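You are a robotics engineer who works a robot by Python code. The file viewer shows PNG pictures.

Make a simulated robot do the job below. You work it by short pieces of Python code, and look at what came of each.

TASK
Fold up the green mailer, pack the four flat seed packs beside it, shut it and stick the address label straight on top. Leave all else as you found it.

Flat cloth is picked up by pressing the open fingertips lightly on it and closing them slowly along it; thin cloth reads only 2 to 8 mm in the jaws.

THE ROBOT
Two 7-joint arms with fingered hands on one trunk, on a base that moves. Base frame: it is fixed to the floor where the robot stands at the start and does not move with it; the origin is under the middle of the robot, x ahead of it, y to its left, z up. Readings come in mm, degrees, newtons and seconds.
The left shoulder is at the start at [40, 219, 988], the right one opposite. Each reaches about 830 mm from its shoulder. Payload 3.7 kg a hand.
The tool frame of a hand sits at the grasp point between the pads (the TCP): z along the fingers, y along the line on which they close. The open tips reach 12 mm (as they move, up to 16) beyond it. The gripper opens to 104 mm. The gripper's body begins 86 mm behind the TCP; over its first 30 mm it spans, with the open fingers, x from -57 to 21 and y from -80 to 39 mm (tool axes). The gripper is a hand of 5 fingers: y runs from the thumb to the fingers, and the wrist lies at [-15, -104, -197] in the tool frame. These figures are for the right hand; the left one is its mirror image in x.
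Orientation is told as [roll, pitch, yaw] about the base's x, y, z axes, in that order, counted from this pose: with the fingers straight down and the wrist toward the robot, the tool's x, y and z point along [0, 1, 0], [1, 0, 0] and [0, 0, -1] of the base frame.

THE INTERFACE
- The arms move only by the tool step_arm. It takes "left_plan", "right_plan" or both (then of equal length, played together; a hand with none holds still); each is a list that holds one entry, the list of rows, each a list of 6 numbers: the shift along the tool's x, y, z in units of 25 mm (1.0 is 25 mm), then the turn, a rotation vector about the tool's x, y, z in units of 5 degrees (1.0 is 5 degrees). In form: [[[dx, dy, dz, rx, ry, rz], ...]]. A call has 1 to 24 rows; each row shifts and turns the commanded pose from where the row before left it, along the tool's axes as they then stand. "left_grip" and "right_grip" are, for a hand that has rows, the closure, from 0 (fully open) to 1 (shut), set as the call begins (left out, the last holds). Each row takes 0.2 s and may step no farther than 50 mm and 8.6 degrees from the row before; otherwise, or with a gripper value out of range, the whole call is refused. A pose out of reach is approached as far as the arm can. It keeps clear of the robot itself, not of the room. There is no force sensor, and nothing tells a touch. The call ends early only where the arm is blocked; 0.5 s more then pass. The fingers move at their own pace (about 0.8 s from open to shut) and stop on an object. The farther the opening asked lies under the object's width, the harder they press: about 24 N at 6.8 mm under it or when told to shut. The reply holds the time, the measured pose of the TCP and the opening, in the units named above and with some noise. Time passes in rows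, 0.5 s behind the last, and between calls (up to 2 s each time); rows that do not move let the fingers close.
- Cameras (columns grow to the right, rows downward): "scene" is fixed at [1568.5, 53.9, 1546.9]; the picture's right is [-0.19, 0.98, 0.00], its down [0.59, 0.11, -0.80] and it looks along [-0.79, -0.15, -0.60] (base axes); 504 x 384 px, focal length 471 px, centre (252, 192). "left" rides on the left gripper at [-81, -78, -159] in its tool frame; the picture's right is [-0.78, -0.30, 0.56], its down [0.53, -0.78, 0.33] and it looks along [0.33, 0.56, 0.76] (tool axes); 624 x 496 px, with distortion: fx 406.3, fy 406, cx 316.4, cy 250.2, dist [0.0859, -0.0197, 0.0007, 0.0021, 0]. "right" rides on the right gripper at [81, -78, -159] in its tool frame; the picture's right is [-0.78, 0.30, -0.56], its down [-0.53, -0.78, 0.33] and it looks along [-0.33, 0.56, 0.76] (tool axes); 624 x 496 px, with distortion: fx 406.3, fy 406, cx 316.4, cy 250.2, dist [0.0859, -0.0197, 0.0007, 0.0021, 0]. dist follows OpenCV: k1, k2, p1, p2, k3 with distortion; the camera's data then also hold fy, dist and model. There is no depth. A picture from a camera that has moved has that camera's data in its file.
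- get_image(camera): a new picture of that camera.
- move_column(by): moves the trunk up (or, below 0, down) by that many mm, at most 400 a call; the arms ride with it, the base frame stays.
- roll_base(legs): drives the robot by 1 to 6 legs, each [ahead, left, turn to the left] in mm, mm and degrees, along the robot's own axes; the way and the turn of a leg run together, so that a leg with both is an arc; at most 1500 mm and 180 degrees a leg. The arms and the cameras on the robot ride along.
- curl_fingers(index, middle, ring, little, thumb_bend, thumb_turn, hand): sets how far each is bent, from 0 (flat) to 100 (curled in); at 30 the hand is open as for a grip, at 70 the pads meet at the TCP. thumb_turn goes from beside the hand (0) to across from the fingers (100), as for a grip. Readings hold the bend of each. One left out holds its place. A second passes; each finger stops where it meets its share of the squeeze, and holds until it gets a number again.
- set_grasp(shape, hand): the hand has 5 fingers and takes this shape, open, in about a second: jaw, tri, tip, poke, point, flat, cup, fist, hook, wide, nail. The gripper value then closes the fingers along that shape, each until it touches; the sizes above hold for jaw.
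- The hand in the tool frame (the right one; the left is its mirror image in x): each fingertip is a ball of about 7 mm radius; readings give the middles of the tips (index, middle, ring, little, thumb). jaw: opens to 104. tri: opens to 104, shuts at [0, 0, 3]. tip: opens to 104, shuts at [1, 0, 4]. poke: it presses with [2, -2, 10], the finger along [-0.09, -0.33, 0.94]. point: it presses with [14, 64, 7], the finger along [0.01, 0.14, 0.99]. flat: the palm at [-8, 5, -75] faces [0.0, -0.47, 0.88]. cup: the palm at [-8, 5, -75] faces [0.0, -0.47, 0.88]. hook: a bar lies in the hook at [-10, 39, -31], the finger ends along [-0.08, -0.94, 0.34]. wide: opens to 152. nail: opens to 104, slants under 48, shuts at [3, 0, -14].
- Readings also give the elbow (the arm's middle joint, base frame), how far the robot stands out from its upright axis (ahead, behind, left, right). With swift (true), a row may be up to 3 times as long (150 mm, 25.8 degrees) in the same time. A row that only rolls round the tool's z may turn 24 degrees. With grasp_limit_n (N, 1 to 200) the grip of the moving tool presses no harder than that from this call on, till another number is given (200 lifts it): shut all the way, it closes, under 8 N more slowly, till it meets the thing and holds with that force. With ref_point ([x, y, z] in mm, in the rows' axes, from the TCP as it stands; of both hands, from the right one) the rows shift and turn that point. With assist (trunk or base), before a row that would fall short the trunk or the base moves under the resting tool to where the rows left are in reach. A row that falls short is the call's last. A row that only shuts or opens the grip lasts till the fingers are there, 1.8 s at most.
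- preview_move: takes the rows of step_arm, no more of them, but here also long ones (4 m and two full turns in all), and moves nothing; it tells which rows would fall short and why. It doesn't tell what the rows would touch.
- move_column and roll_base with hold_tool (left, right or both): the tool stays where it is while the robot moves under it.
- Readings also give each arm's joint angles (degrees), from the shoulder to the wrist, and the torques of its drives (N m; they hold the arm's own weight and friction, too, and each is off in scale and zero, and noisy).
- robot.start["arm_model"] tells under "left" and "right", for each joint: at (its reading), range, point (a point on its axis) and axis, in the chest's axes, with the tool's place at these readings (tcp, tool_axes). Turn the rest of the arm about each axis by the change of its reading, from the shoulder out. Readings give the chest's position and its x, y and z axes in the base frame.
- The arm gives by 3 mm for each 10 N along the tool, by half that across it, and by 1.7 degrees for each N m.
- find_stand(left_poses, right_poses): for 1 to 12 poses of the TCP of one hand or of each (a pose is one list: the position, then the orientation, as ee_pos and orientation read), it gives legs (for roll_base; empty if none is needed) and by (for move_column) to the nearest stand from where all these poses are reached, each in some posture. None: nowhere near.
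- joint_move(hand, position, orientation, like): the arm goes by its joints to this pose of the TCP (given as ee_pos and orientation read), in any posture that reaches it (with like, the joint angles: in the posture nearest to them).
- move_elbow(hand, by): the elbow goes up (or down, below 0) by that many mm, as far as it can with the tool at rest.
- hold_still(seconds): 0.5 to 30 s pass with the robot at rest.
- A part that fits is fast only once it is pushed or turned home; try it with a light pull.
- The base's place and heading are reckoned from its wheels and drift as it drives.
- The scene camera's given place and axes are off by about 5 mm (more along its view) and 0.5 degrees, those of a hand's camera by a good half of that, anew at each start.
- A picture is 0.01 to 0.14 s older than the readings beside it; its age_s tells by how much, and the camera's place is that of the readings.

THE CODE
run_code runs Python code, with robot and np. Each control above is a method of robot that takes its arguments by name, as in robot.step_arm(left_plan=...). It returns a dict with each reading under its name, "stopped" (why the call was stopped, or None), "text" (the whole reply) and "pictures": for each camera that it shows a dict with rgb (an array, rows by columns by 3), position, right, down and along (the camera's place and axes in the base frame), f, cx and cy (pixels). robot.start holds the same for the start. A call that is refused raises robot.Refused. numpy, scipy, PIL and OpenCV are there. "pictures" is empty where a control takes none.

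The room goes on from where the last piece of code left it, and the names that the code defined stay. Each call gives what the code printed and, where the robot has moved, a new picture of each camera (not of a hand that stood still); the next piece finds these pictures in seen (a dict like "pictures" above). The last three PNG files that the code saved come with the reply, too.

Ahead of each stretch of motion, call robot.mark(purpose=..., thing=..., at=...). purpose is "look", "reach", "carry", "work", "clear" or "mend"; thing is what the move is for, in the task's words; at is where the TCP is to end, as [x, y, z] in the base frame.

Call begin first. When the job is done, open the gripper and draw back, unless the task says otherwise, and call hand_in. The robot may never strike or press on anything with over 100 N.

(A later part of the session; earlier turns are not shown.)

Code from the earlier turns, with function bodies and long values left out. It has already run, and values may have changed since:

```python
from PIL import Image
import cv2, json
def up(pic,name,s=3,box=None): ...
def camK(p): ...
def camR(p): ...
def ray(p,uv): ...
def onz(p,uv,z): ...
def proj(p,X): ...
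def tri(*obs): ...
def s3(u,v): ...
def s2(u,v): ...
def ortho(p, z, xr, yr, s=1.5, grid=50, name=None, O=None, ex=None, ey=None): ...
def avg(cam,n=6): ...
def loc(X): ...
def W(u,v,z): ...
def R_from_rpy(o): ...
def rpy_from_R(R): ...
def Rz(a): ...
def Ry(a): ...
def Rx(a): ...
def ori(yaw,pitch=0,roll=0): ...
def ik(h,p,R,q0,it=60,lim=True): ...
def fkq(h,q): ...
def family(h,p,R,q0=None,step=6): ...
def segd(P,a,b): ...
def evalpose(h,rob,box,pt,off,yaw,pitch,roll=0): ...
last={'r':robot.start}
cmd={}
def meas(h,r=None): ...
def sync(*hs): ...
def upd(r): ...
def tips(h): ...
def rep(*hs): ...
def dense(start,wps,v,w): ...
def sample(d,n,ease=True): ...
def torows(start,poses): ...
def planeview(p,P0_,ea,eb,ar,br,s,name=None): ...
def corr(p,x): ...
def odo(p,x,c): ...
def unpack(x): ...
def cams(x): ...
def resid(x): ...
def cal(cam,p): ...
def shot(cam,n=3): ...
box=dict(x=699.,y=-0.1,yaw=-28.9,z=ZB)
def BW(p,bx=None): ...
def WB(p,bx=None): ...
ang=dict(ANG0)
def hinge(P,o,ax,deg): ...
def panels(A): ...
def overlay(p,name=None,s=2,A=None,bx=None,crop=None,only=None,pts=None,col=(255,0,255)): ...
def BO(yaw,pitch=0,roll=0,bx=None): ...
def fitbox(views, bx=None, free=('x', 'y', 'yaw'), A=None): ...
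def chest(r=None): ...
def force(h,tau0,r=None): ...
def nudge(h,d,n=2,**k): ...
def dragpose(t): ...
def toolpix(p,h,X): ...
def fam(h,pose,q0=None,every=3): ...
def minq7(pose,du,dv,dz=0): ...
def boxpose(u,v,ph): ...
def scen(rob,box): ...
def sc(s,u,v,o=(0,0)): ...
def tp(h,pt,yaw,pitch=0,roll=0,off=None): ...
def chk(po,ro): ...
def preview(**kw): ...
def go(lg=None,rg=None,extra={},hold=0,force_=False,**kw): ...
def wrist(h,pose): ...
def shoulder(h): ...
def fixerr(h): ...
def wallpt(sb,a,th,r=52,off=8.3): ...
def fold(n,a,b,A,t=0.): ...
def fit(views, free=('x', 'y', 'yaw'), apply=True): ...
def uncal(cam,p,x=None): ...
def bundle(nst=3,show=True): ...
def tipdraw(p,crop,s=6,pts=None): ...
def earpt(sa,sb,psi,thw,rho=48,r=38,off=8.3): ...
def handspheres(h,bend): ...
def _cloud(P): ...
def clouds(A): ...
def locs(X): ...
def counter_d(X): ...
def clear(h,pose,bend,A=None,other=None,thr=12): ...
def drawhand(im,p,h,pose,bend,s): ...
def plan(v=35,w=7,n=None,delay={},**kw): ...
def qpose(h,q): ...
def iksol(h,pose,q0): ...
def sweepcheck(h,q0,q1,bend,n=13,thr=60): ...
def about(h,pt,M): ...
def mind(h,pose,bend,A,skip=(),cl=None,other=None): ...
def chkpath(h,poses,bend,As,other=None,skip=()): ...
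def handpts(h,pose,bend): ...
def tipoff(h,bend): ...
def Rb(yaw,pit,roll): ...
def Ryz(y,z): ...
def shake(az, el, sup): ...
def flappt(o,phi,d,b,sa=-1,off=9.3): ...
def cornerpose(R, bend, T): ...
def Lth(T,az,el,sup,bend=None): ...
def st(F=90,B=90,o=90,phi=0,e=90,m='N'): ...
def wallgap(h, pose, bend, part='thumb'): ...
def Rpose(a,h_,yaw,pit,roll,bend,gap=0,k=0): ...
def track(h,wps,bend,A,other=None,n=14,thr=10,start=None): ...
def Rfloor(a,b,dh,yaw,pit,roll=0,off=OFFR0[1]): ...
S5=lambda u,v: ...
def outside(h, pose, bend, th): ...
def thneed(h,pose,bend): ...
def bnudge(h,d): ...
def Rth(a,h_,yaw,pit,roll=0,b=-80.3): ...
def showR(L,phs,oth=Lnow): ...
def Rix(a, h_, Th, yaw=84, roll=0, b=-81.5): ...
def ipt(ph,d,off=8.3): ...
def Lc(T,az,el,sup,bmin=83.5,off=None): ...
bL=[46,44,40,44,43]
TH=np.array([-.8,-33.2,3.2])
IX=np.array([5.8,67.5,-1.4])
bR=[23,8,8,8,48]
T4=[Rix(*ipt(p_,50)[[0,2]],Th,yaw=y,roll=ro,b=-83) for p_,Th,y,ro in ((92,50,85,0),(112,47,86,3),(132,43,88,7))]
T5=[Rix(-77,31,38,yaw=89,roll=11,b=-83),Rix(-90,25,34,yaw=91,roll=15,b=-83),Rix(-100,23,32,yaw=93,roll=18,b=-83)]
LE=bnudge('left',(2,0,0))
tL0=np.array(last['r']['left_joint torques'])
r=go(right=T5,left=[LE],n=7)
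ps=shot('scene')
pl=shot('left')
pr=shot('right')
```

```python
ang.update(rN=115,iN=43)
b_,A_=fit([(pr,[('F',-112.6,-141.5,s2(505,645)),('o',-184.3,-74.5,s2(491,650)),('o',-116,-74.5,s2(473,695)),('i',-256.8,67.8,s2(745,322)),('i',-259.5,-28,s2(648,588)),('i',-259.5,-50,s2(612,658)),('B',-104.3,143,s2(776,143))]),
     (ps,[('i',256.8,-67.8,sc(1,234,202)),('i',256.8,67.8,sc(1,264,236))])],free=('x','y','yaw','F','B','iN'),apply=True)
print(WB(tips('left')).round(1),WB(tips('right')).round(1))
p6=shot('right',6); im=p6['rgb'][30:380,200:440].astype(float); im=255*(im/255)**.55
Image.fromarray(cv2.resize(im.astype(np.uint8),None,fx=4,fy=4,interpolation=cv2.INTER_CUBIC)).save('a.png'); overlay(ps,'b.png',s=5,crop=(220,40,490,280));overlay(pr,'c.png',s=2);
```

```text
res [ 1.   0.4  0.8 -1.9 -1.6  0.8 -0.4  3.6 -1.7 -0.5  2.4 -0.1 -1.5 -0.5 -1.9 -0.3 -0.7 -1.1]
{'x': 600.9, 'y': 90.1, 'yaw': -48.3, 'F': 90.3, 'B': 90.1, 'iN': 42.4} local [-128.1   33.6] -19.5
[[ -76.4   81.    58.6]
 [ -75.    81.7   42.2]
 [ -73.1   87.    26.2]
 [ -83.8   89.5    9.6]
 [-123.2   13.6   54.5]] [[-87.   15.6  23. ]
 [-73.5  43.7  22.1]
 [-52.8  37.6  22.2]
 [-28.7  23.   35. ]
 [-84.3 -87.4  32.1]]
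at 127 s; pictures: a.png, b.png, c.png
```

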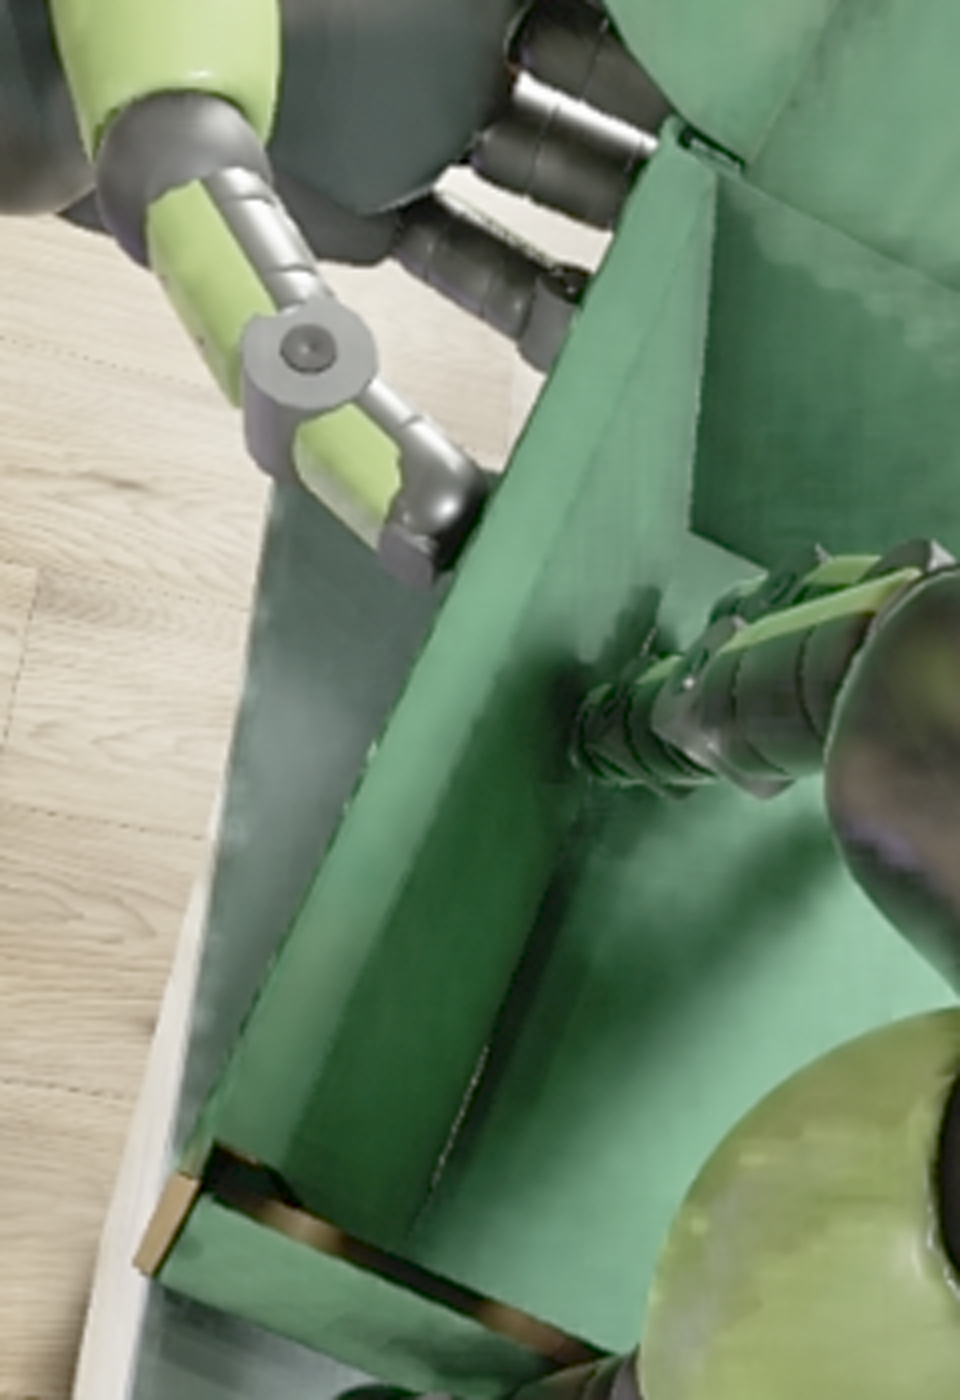

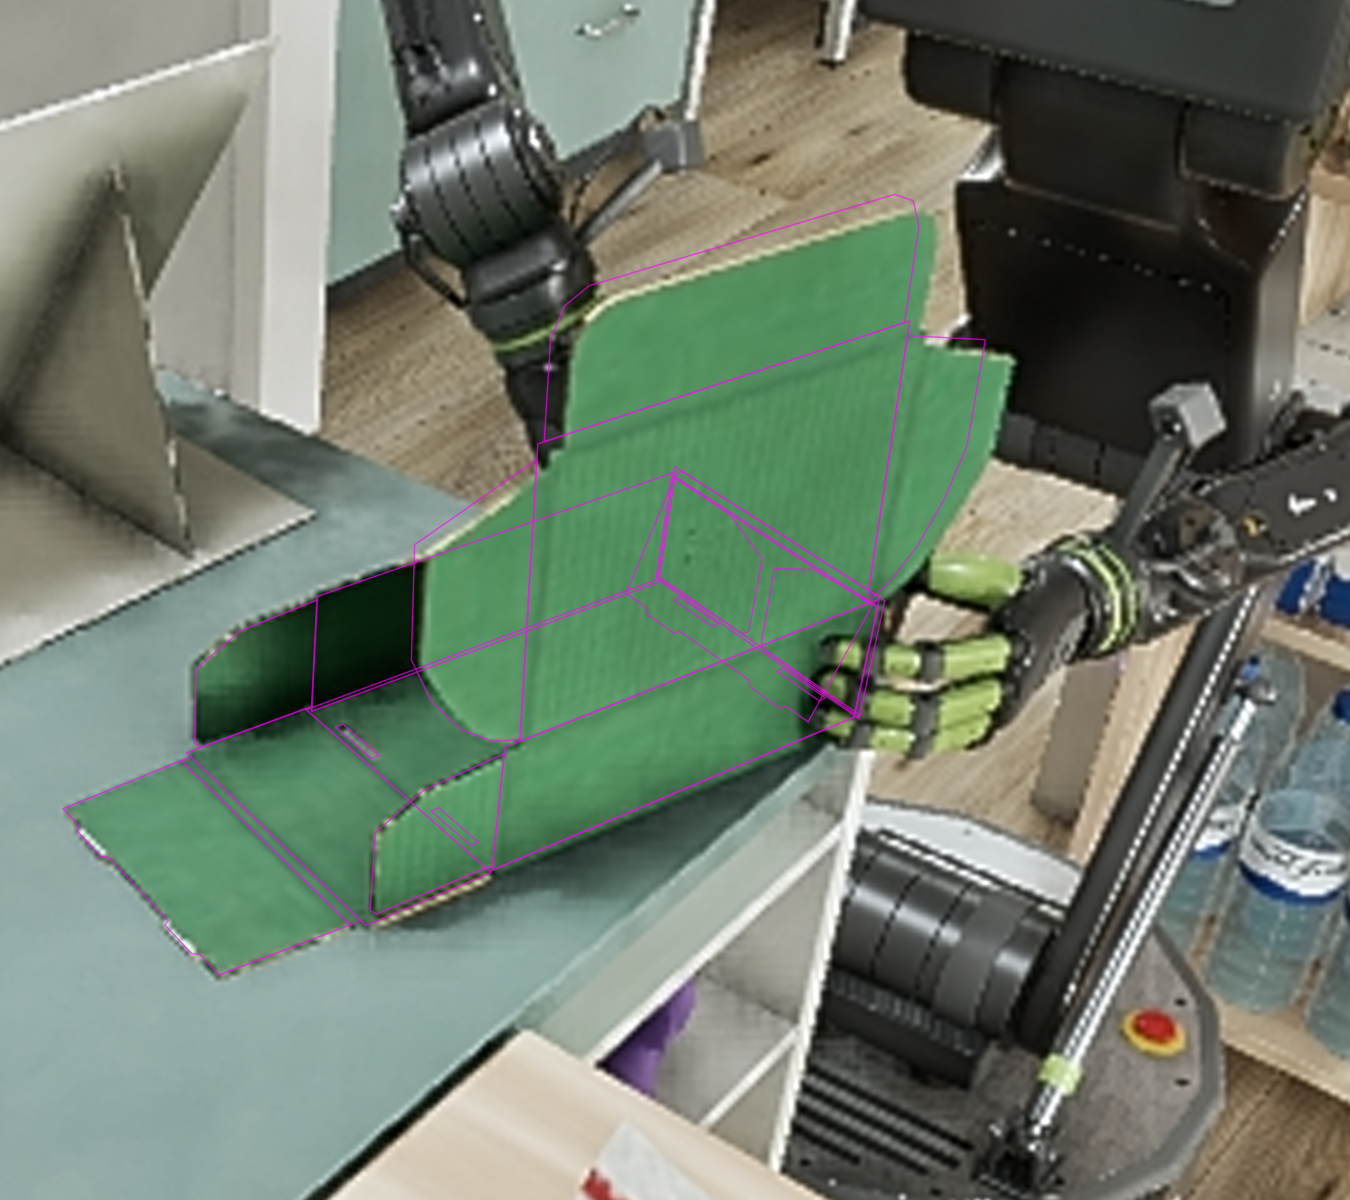

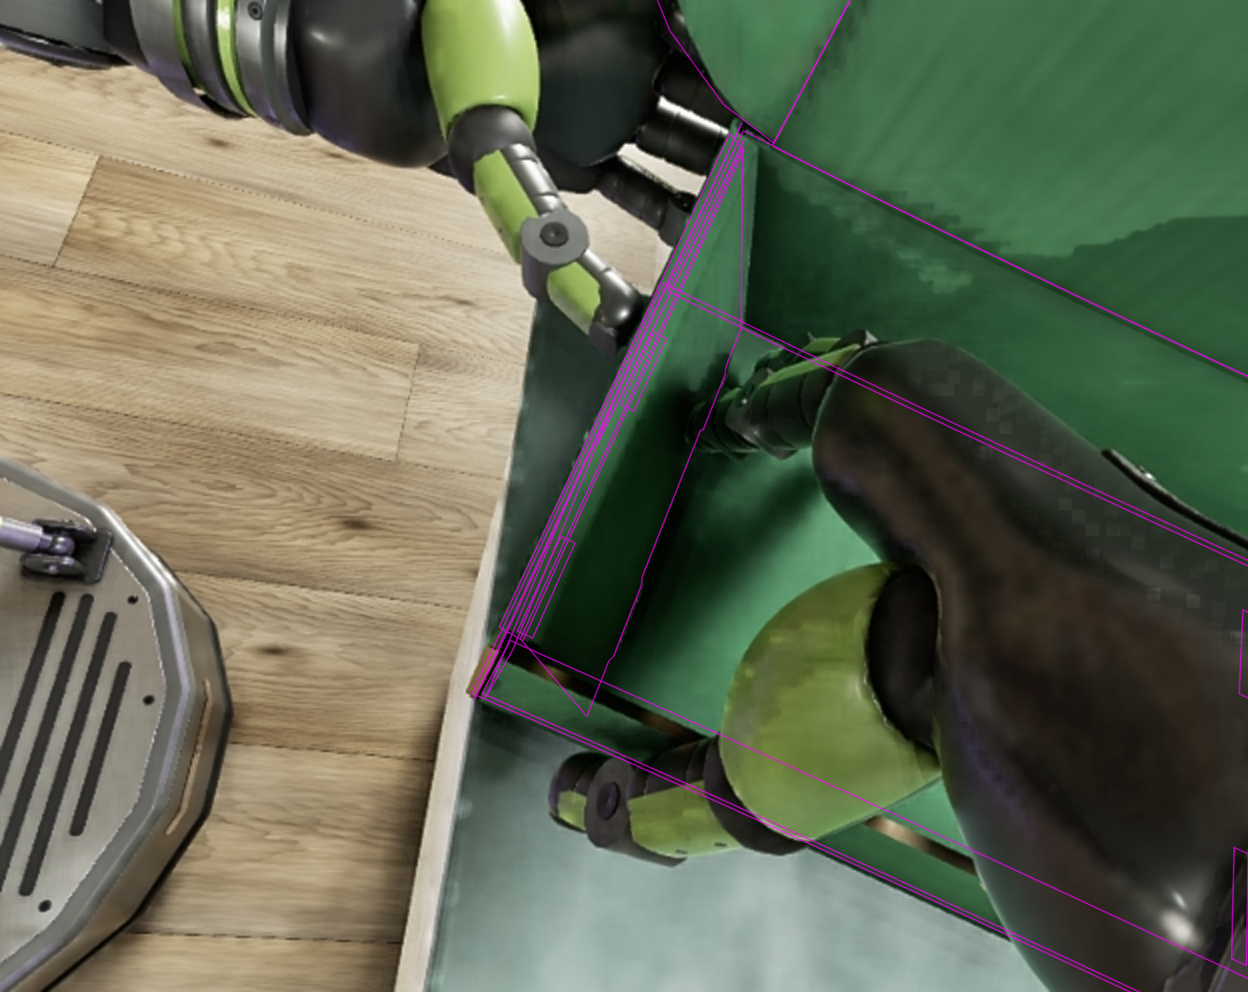

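```python
def onb(p,uv,b,k=1):
    o=WB(p['position']); d=WB(p['position']+np.ravel(ray(p,uv)))-o; return (o+d*(b-o[k])/d[k]).round(1)
z4=lambda u,v: sc(4,u,v,(200,30))
print('cam',WB(p6['position']))
for nm,uv,b in [('tab strip end1',(488,1048),-29),('tab strip end2',(430,1195),-49),('inner corner back',(692,532),67.8),('kink back',(717,175),70.5),('kink front',(295,1200),-70.5),('roll outer front',(213,1141),-70.5),('outer top front',(180,1178),-74.5),('outer bottom',(145,1270),-74.5),('back tab',(655,632),49)]:
    print(nm,onb(p6,z4(*uv),b),onb(p6,z4(*uv),0,2))
```

```text
cam [-114.6 -106.   219.8]
Traceback (most recent call last):
  File "code99", line 6, in <module>
    print(nm,onb(p6,z4(*uv),b),onb(p6,z4(*uv),0,2))
             ~~~^^^^^^^^^^^^^^
  File "code99", line 2, in onb
    o=WB(p['position']); d=WB(p['position']+np.ravel(ray(p,uv)))-o; return (o+d*(b-o[k])/d[k]).round(1)
                              ~~~~~~~~~~~~~^~~~~~~~~~~~~~~~~~~~
ValueError: operands could not be broadcast together with shapes (3,) (6,)
at 127 s; pictures: none, as the robot has not moved
```

```python
def onb(p,uv,b,k=1):
    o=WB(p['position']); d=WB(p['position']+np.ravel(ray(p,uv)[1]))-o; return (o+d*(b-o[k])/d[k]).round(1)
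for nm,uv,b in [('tab strip end1',(488,1048),-29),('tab strip end2',(430,1195),-49),('inner corner back',(692,532),67.8),('kink back',(717,175),70.5),('kink front',(295,1200),-70.5),('roll outer front',(213,1141),-70.5),('outer top front',(180,1178),-74.5),('outer bottom',(145,1270),-74.5),('back tab',(655,632),49)]:
    print(nm,onb(p6,z4(*uv),b),onb(p6,z4(*uv),0,2))
```

```text
tab strip end1 [-84.4 -29.    6.4] [-83.5 -26.7   0. ]
tab strip end2 [-83.1 -49.   -2.7] [-83.5 -49.7   0. ]
inner corner back [-84.4  67.8   5.9] [-83.5  72.6   0. ]
kink back [-107.2   70.5   67.3] [-103.9  148.4    0. ]
kink front [-104.1  -70.5   57.8] [-100.3  -57.8    0. ]
roll outer front [-114.   -70.5   66.7] [-113.7  -55.1    0. ]
outer top front [-115.3  -74.5   64.9] [-115.6  -61.3    0. ]
outer bottom [-114.6  -74.5    4.4] [-114.6  -73.9    0. ]
back tab [-83.5  49.    2.9] [-83.1  51.1   0. ]
at 127 s; pictures: none, as the robot has not moved
```

```python
robot.mark(purpose='work',thing='near inner wall of the green mailer',at=[float(x) for x in bnudge('right',(-11,0,1))[0]])
r=go(right=[bnudge('right',(-11,0,1))],n=4)
print([l for l in r['text'].split('\n') if not l.startswith(('left_','right_','chest','trunk','stands','robot x'))])
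rep('left','right'); print(WB(tips('left')).round(1),WB(tips('right')).round(1),last['r']['right_fingertips'],Rz(-box['yaw'])@force('left',tL0))
def zoomR(name,c=(200,30,440,380),s=4,n=5,cam='right',g=.55):
    p=shot(cam,n); im=255*(p['rgb'][c[1]:c[3],c[0]:c[2]].astype(float)/255)**g
    Image.fromarray(cv2.resize(im.astype(np.uint8),None,fx=s,fy=s,interpolation=cv2.INTER_CUBIC)).save(name); return p
pr=zoomR('a.png'); overlay(pr,'c.png',s=2);
```

```text
['time_s: 128.2', "right joints allow a turn about the tool's z of: [150.0, -40.0]"]
left P [573.3 201.9 916.6] err [0.6 2.9 0. ] [ 0.  -0.  -0.7] gap 69.6 bend [46.0, 45.0, 41.0, 45.0, 42.0, 98.0] 
   q [-3.0, 7.9, -14.2, 98.3, -45.4, 1.9, 146.2] elbow [233.5, 585.5, 884.2]
right P [500.  124.3 895.3] err [ 3.5 -7.7  0.8] [-0.  -0.4 -1.7] gap 89.4 bend [23.0, 8.0, 8.0, 8.0, 33.0, 100.0] 
   q [92.5, 17.7, -116.8, 68.6, 135.4, -49.1, -34.0] elbow [225.6, -49.5, 1201.6]
t 128.2 chest [71.1, 381.4, 1200.1] base [66.9, 381.3, -29.1]
[[ -76.3   84.3   60.2]
 [ -75.8   84.3   42.6]
 [ -73.9   89.7   26.7]
 [ -84.5   92.2   10.1]
 [-125.9   14.    54.8]] [[-90.8  15.   23.1]
 [-79.5  42.6  23. ]
 [-58.8  36.2  23.1]
 [-35.   21.1  35.8]
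 [-90.3 -89.2  32.6]] [[-1.4, 68.2, -1.7], [-11.0, 95.5, -8.9], [-30.9, 89.1, -14.4], [-50.5, 72.3, -31.5], [-3.7, -36.3, 3.9]] [-8.1  0.9  0.5]
at 128 s; pictures: scene, right, a.png, c.png
```

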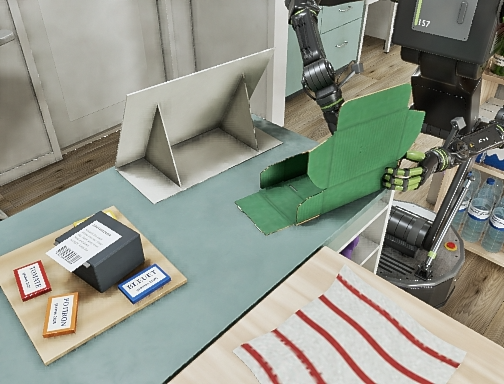

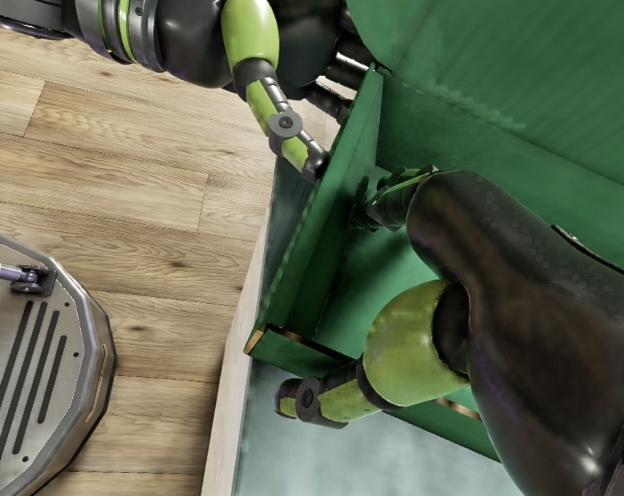

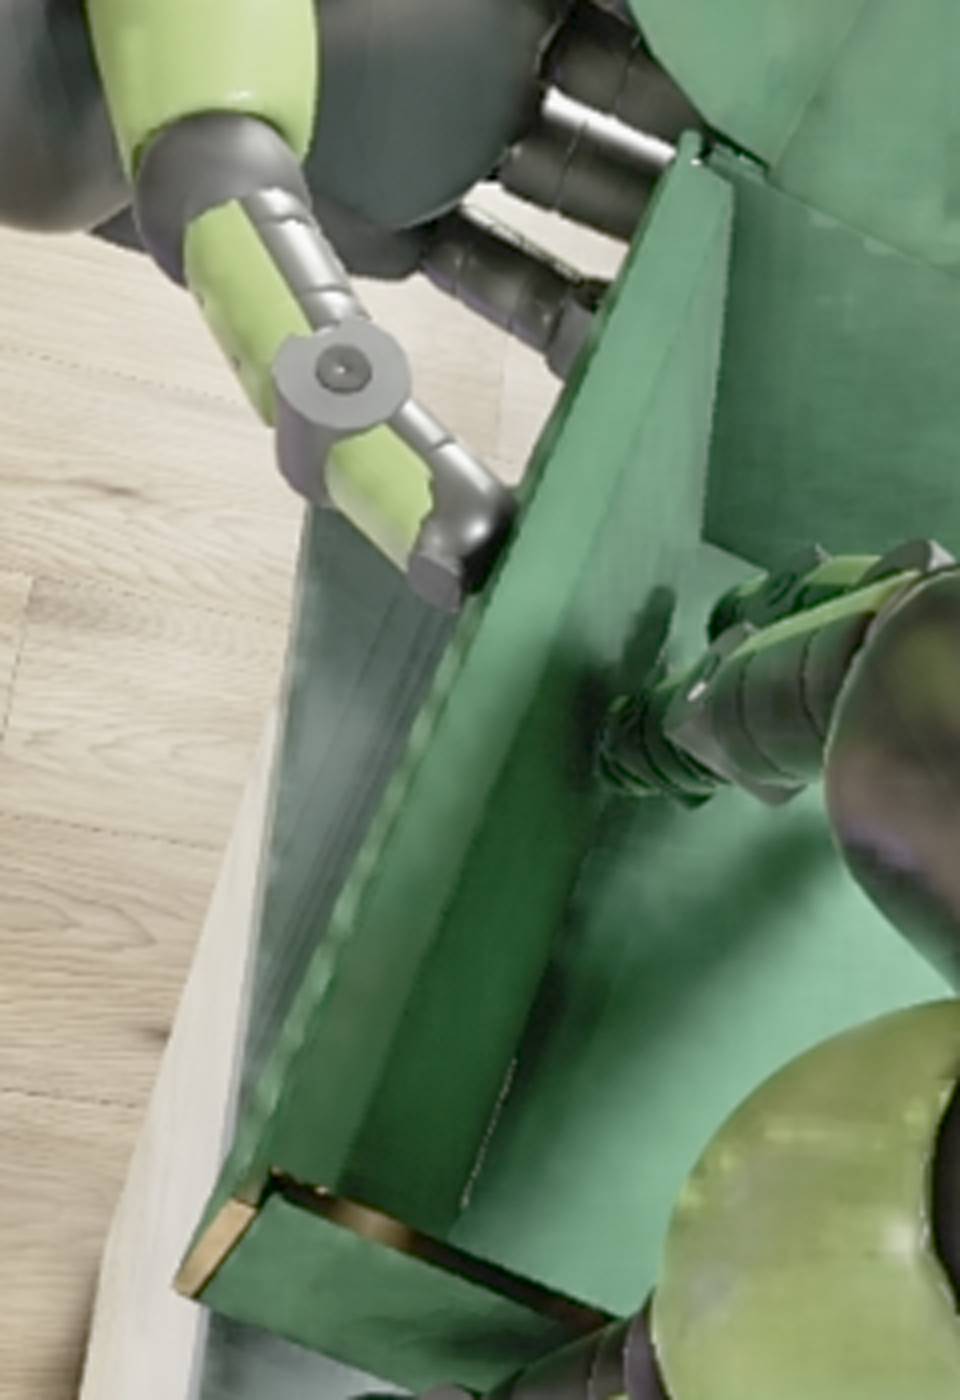

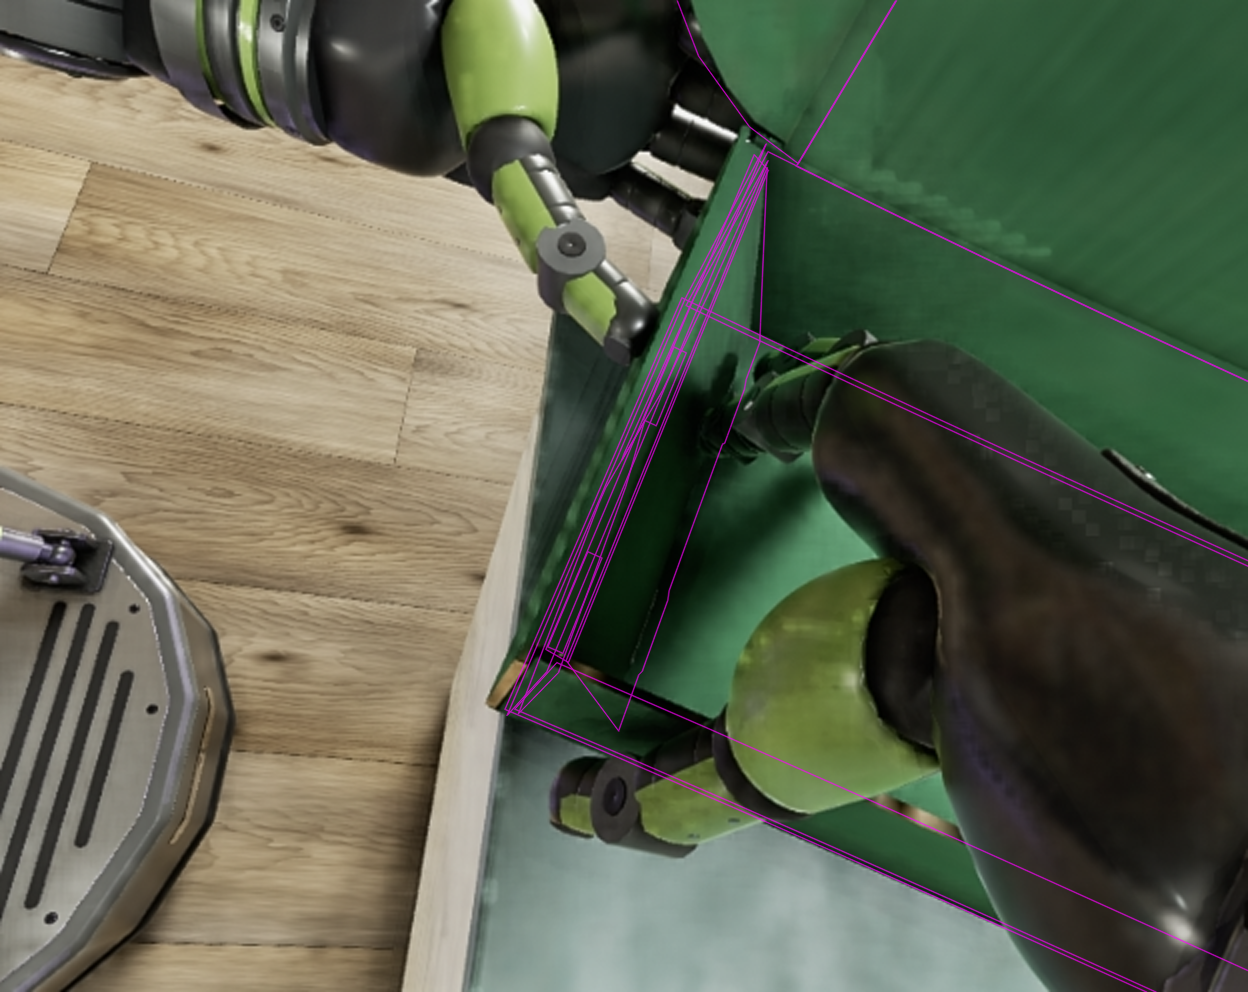

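```python
robot.mark(purpose='work',thing='near inner wall of the green mailer',at=[float(x) for x in bnudge('right',(-8,0,-11))[0]])
r=go(right=[bnudge('right',(3,0,-10)),bnudge('right',(-7,0,-11))],left=[bnudge('left',(3,0,0))],n=6)
rep('left','right'); print(WB(tips('left')).round(1),WB(tips('right')).round(1),last['r']['right_fingertips'],Rz(-box['yaw'])@force('left',tL0))
pr=zoomR('a.png'); overlay(pr,'c.png',s=2);
```

```text
left P [573.2 201.  915.3] err [-1.5  4.3 -1.3] [ 0.1  0.2 -0.8] gap 71.3 bend [46.0, 45.0, 41.0, 45.0, 42.0, 98.0] 
   q [-2.5, 8.1, -14.2, 97.4, -45.1, 2.5, 146.3] elbow [233.5, 586.8, 884.0]
right P [497.3 126.6 890.4] err [  5.5 -10.7   6.9] [ 0.5 -1.5 -2.2] gap 91.9 bend [21.0, 8.0, 8.0, 8.0, 10.0, 100.0] 
   q [92.4, 18.2, -118.0, 70.1, 136.2, -46.3, -34.4] elbow [225.0, -51.0, 1206.3]
t 129.8 chest [69.7, 379.8, 1201.9] base [66.9, 381.3, -29.1]
[[ -75.6   83.6   58.8]
 [ -75.2   83.6   41.2]
 [ -73.3   88.9   25.2]
 [ -83.9   91.4    8.6]
 [-126.4   13.4   54.1]] [[-90.5  16.3  20.6]
 [-82.   42.2  20.1]
 [-61.4  35.5  20.3]
 [-37.8  19.9  32.8]
 [-95.2 -91.1  26.7]] [[-4.0, 69.7, -3.7], [-11.0, 95.5, -8.9], [-30.9, 89.1, -14.4], [-50.5, 72.3, -31.5], [-2.9, -37.6, 4.6]] [-12.3   3.3   0.9]
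at 130 s; pictures: scene, right, a.png, c.png
```

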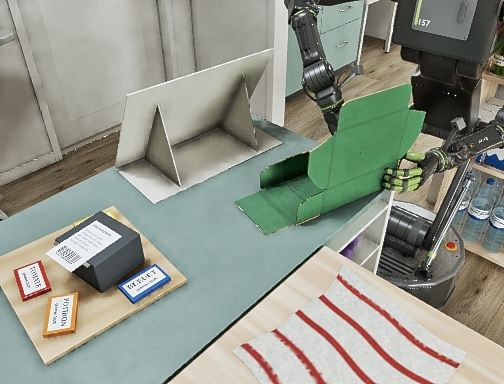

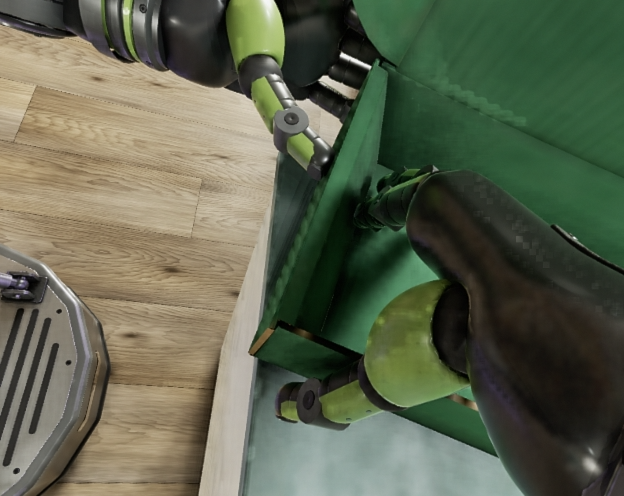

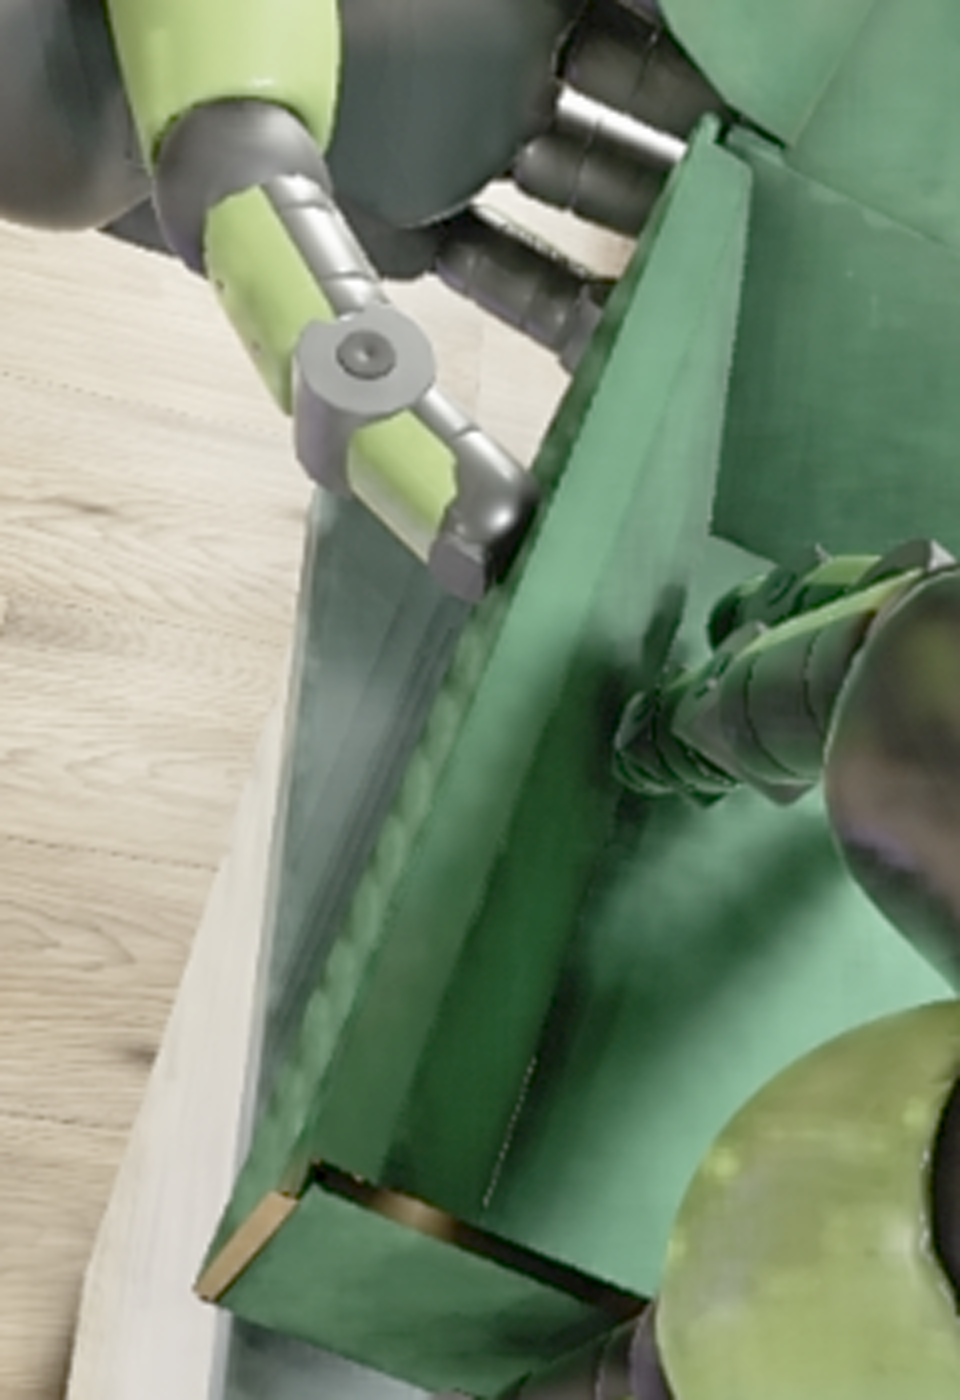

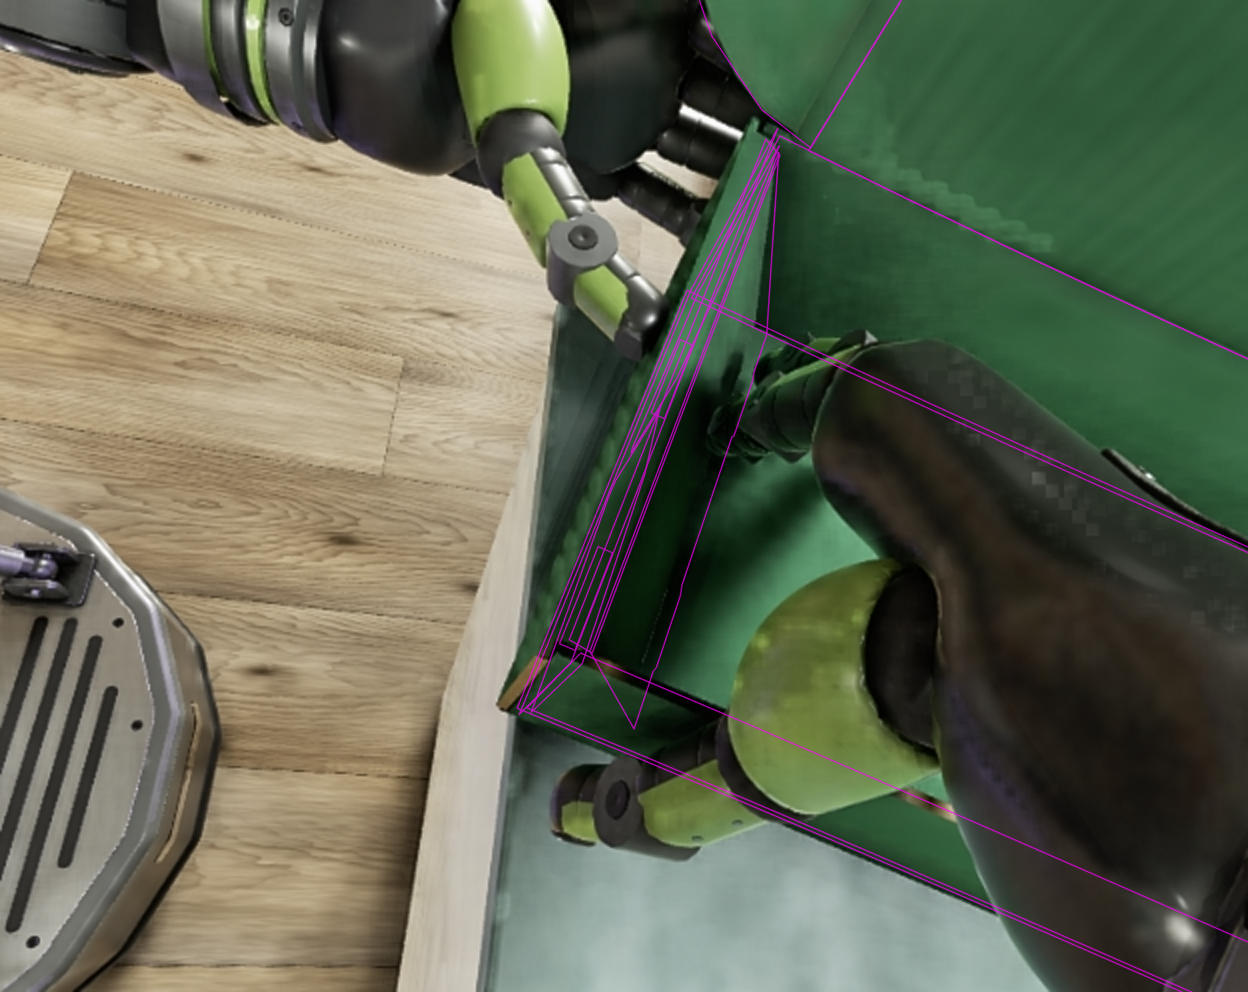

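```python
robot.mark(purpose='work',thing='near inner wall of the green mailer',at=[float(x) for x in bnudge('right',(-4,0,14))[0]])
r=go(right=[bnudge('right',(0,0,10)),bnudge('right',(-4,0,14))],n=5)
rep('left','right'); print(WB(tips('left')).round(1),WB(tips('right')).round(1),last['r']['right_fingertips'],Rz(-box['yaw'])@force('left',tL0))
pr=zoomR('a.png'); overlay(pr,'c.png',s=2);
```

```text
left P [573.2 201.5 915.7] err [-1.5  4.8 -0.9] [-0.   0.1 -1.2] gap 72.9 bend [46.0, 45.0, 41.0, 45.0, 41.0, 97.0] 
   q [-2.6, 8.3, -14.3, 97.7, -45.0, 2.5, 146.5] elbow [232.2, 585.0, 887.4]
right P [494.  131.8 895.9] err [ 4.8 -8.5 -1.6] [-0.6 -0.2 -2.2] gap 91.4 bend [22.0, 8.0, 8.0, 8.0, 9.0, 100.0] 
   q [93.9, 18.0, -118.6, 71.7, 135.3, -46.9, -31.8] elbow [222.2, -48.8, 1211.9]
t 131.1 chest [70.3, 380.8, 1201.1] base [66.9, 381.4, -29.1]
[[ -75.8   83.7   59.2]
 [ -75.3   83.7   41.7]
 [ -73.3   89.1   25.7]
 [ -83.9   91.6    9.1]
 [-128.3   12.2   56.5]] [[ -95.9   16.1   23.9]
 [ -88.2   42.9   22.8]
 [ -67.7   36.3   23.1]
 [ -44.    21.1   36.1]
 [-101.2  -90.1   33.3]] [[-4.8, 68.8, -3.7], [-11.0, 95.5, -8.9], [-30.9, 89.1, -14.4], [-50.5, 72.3, -31.5], [-2.9, -37.6, 4.6]] [-13.4   1.4   1.5]
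at 132 s; pictures: scene, right, a.png, c.png
```

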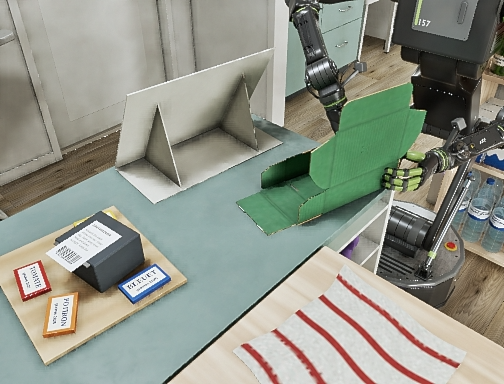

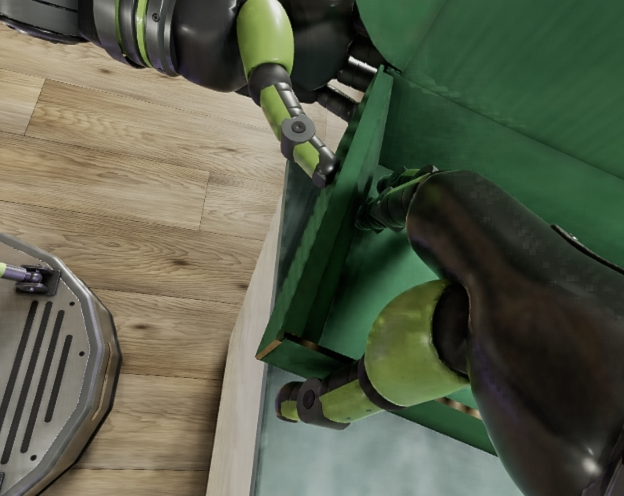

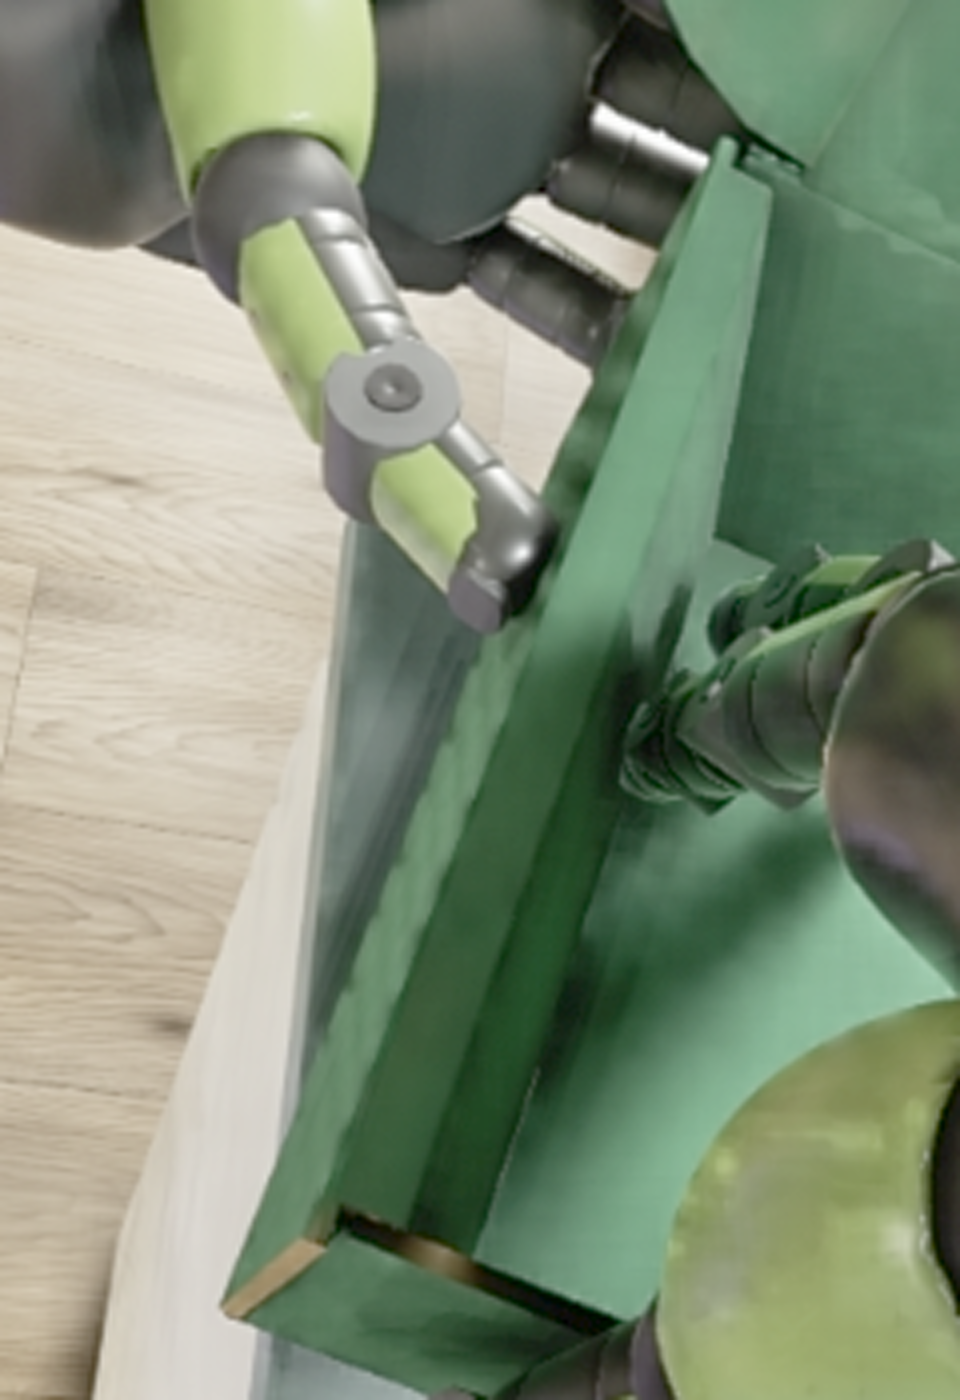

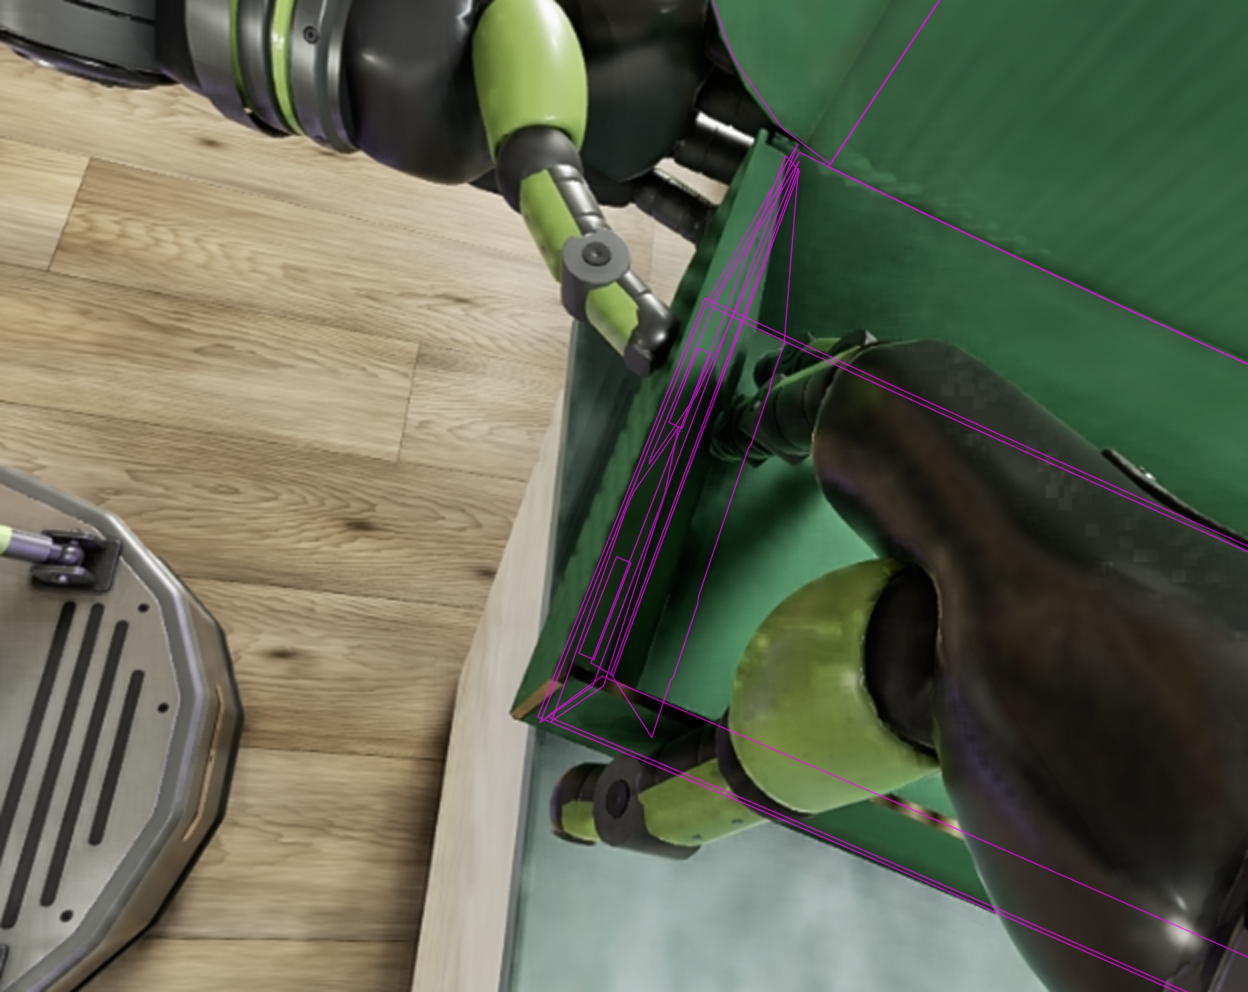

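```python
robot.mark(purpose='work',thing='near inner wall of the green mailer',at=[float(x) for x in bnudge('right',(-7,0,1))[0]])
r=go(right=[bnudge('right',(-7,0,1))],left=[bnudge('left',(2,0,-1))],n=4)
print([l for l in r['text'].split('\n') if not l.startswith(('left_','right_','chest','trunk','stands','robot x'))])
rep('left','right'); print(WB(tips('left')).round(1),WB(tips('right')).round(1),last['r']['right_fingertips'],Rz(-box['yaw'])@force('left',tL0))
pr=zoomR('a.png'); overlay(pr,'c.png',s=2);
```

```text
['time_s: 133.0', "left joints allow a turn about the tool's z of: [20.0, -200.0]", "right joints allow a turn about the tool's z of: [140.0, -50.0]"]
left P [575.1 200.9 914.5] err [-0.9  5.7 -1.1] [-0.2 -0.2 -1. ] gap 73.2 bend [46.0, 45.0, 41.0, 45.0, 41.0, 97.0] 
   q [-2.5, 7.4, -13.7, 97.0, -45.3, 3.2, 145.8] elbow [233.4, 578.1, 885.8]
right P [487.2 138.2 896.1] err [ 2.7 -7.3 -2.4] [-0.5 -0.  -1.8] gap 90.2 bend [23.0, 8.0, 8.0, 8.0, 9.0, 100.0] 
   q [94.4, 18.1, -118.9, 73.6, 134.7, -46.3, -30.6] elbow [224.0, -50.0, 1217.1]
t 133.0 chest [70.3, 380.8, 1201.1] base [66.9, 381.3, -29.1]
[[ -74.2   84.8   58.2]
 [ -73.6   84.9   40.7]
 [ -71.6   90.2   24.7]
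 [ -82.1   92.8    8.1]
 [-127.3   12.5   54.3]] [[-107.9   14.4   23.9]
 [ -98.2   42.2   22.8]
 [ -77.6   35.7   23. ]
 [ -53.7   20.7   35.9]
 [-110.2  -90.9   33.6]] [[-2.8, 67.9, -2.8], [-11.0, 95.5, -8.9], [-30.9, 89.1, -14.4], [-50.5, 72.3, -31.5], [-2.9, -37.6, 4.6]] [-12.6   0.6   1.7]
at 133 s; pictures: scene, right, a.png, c.png
```

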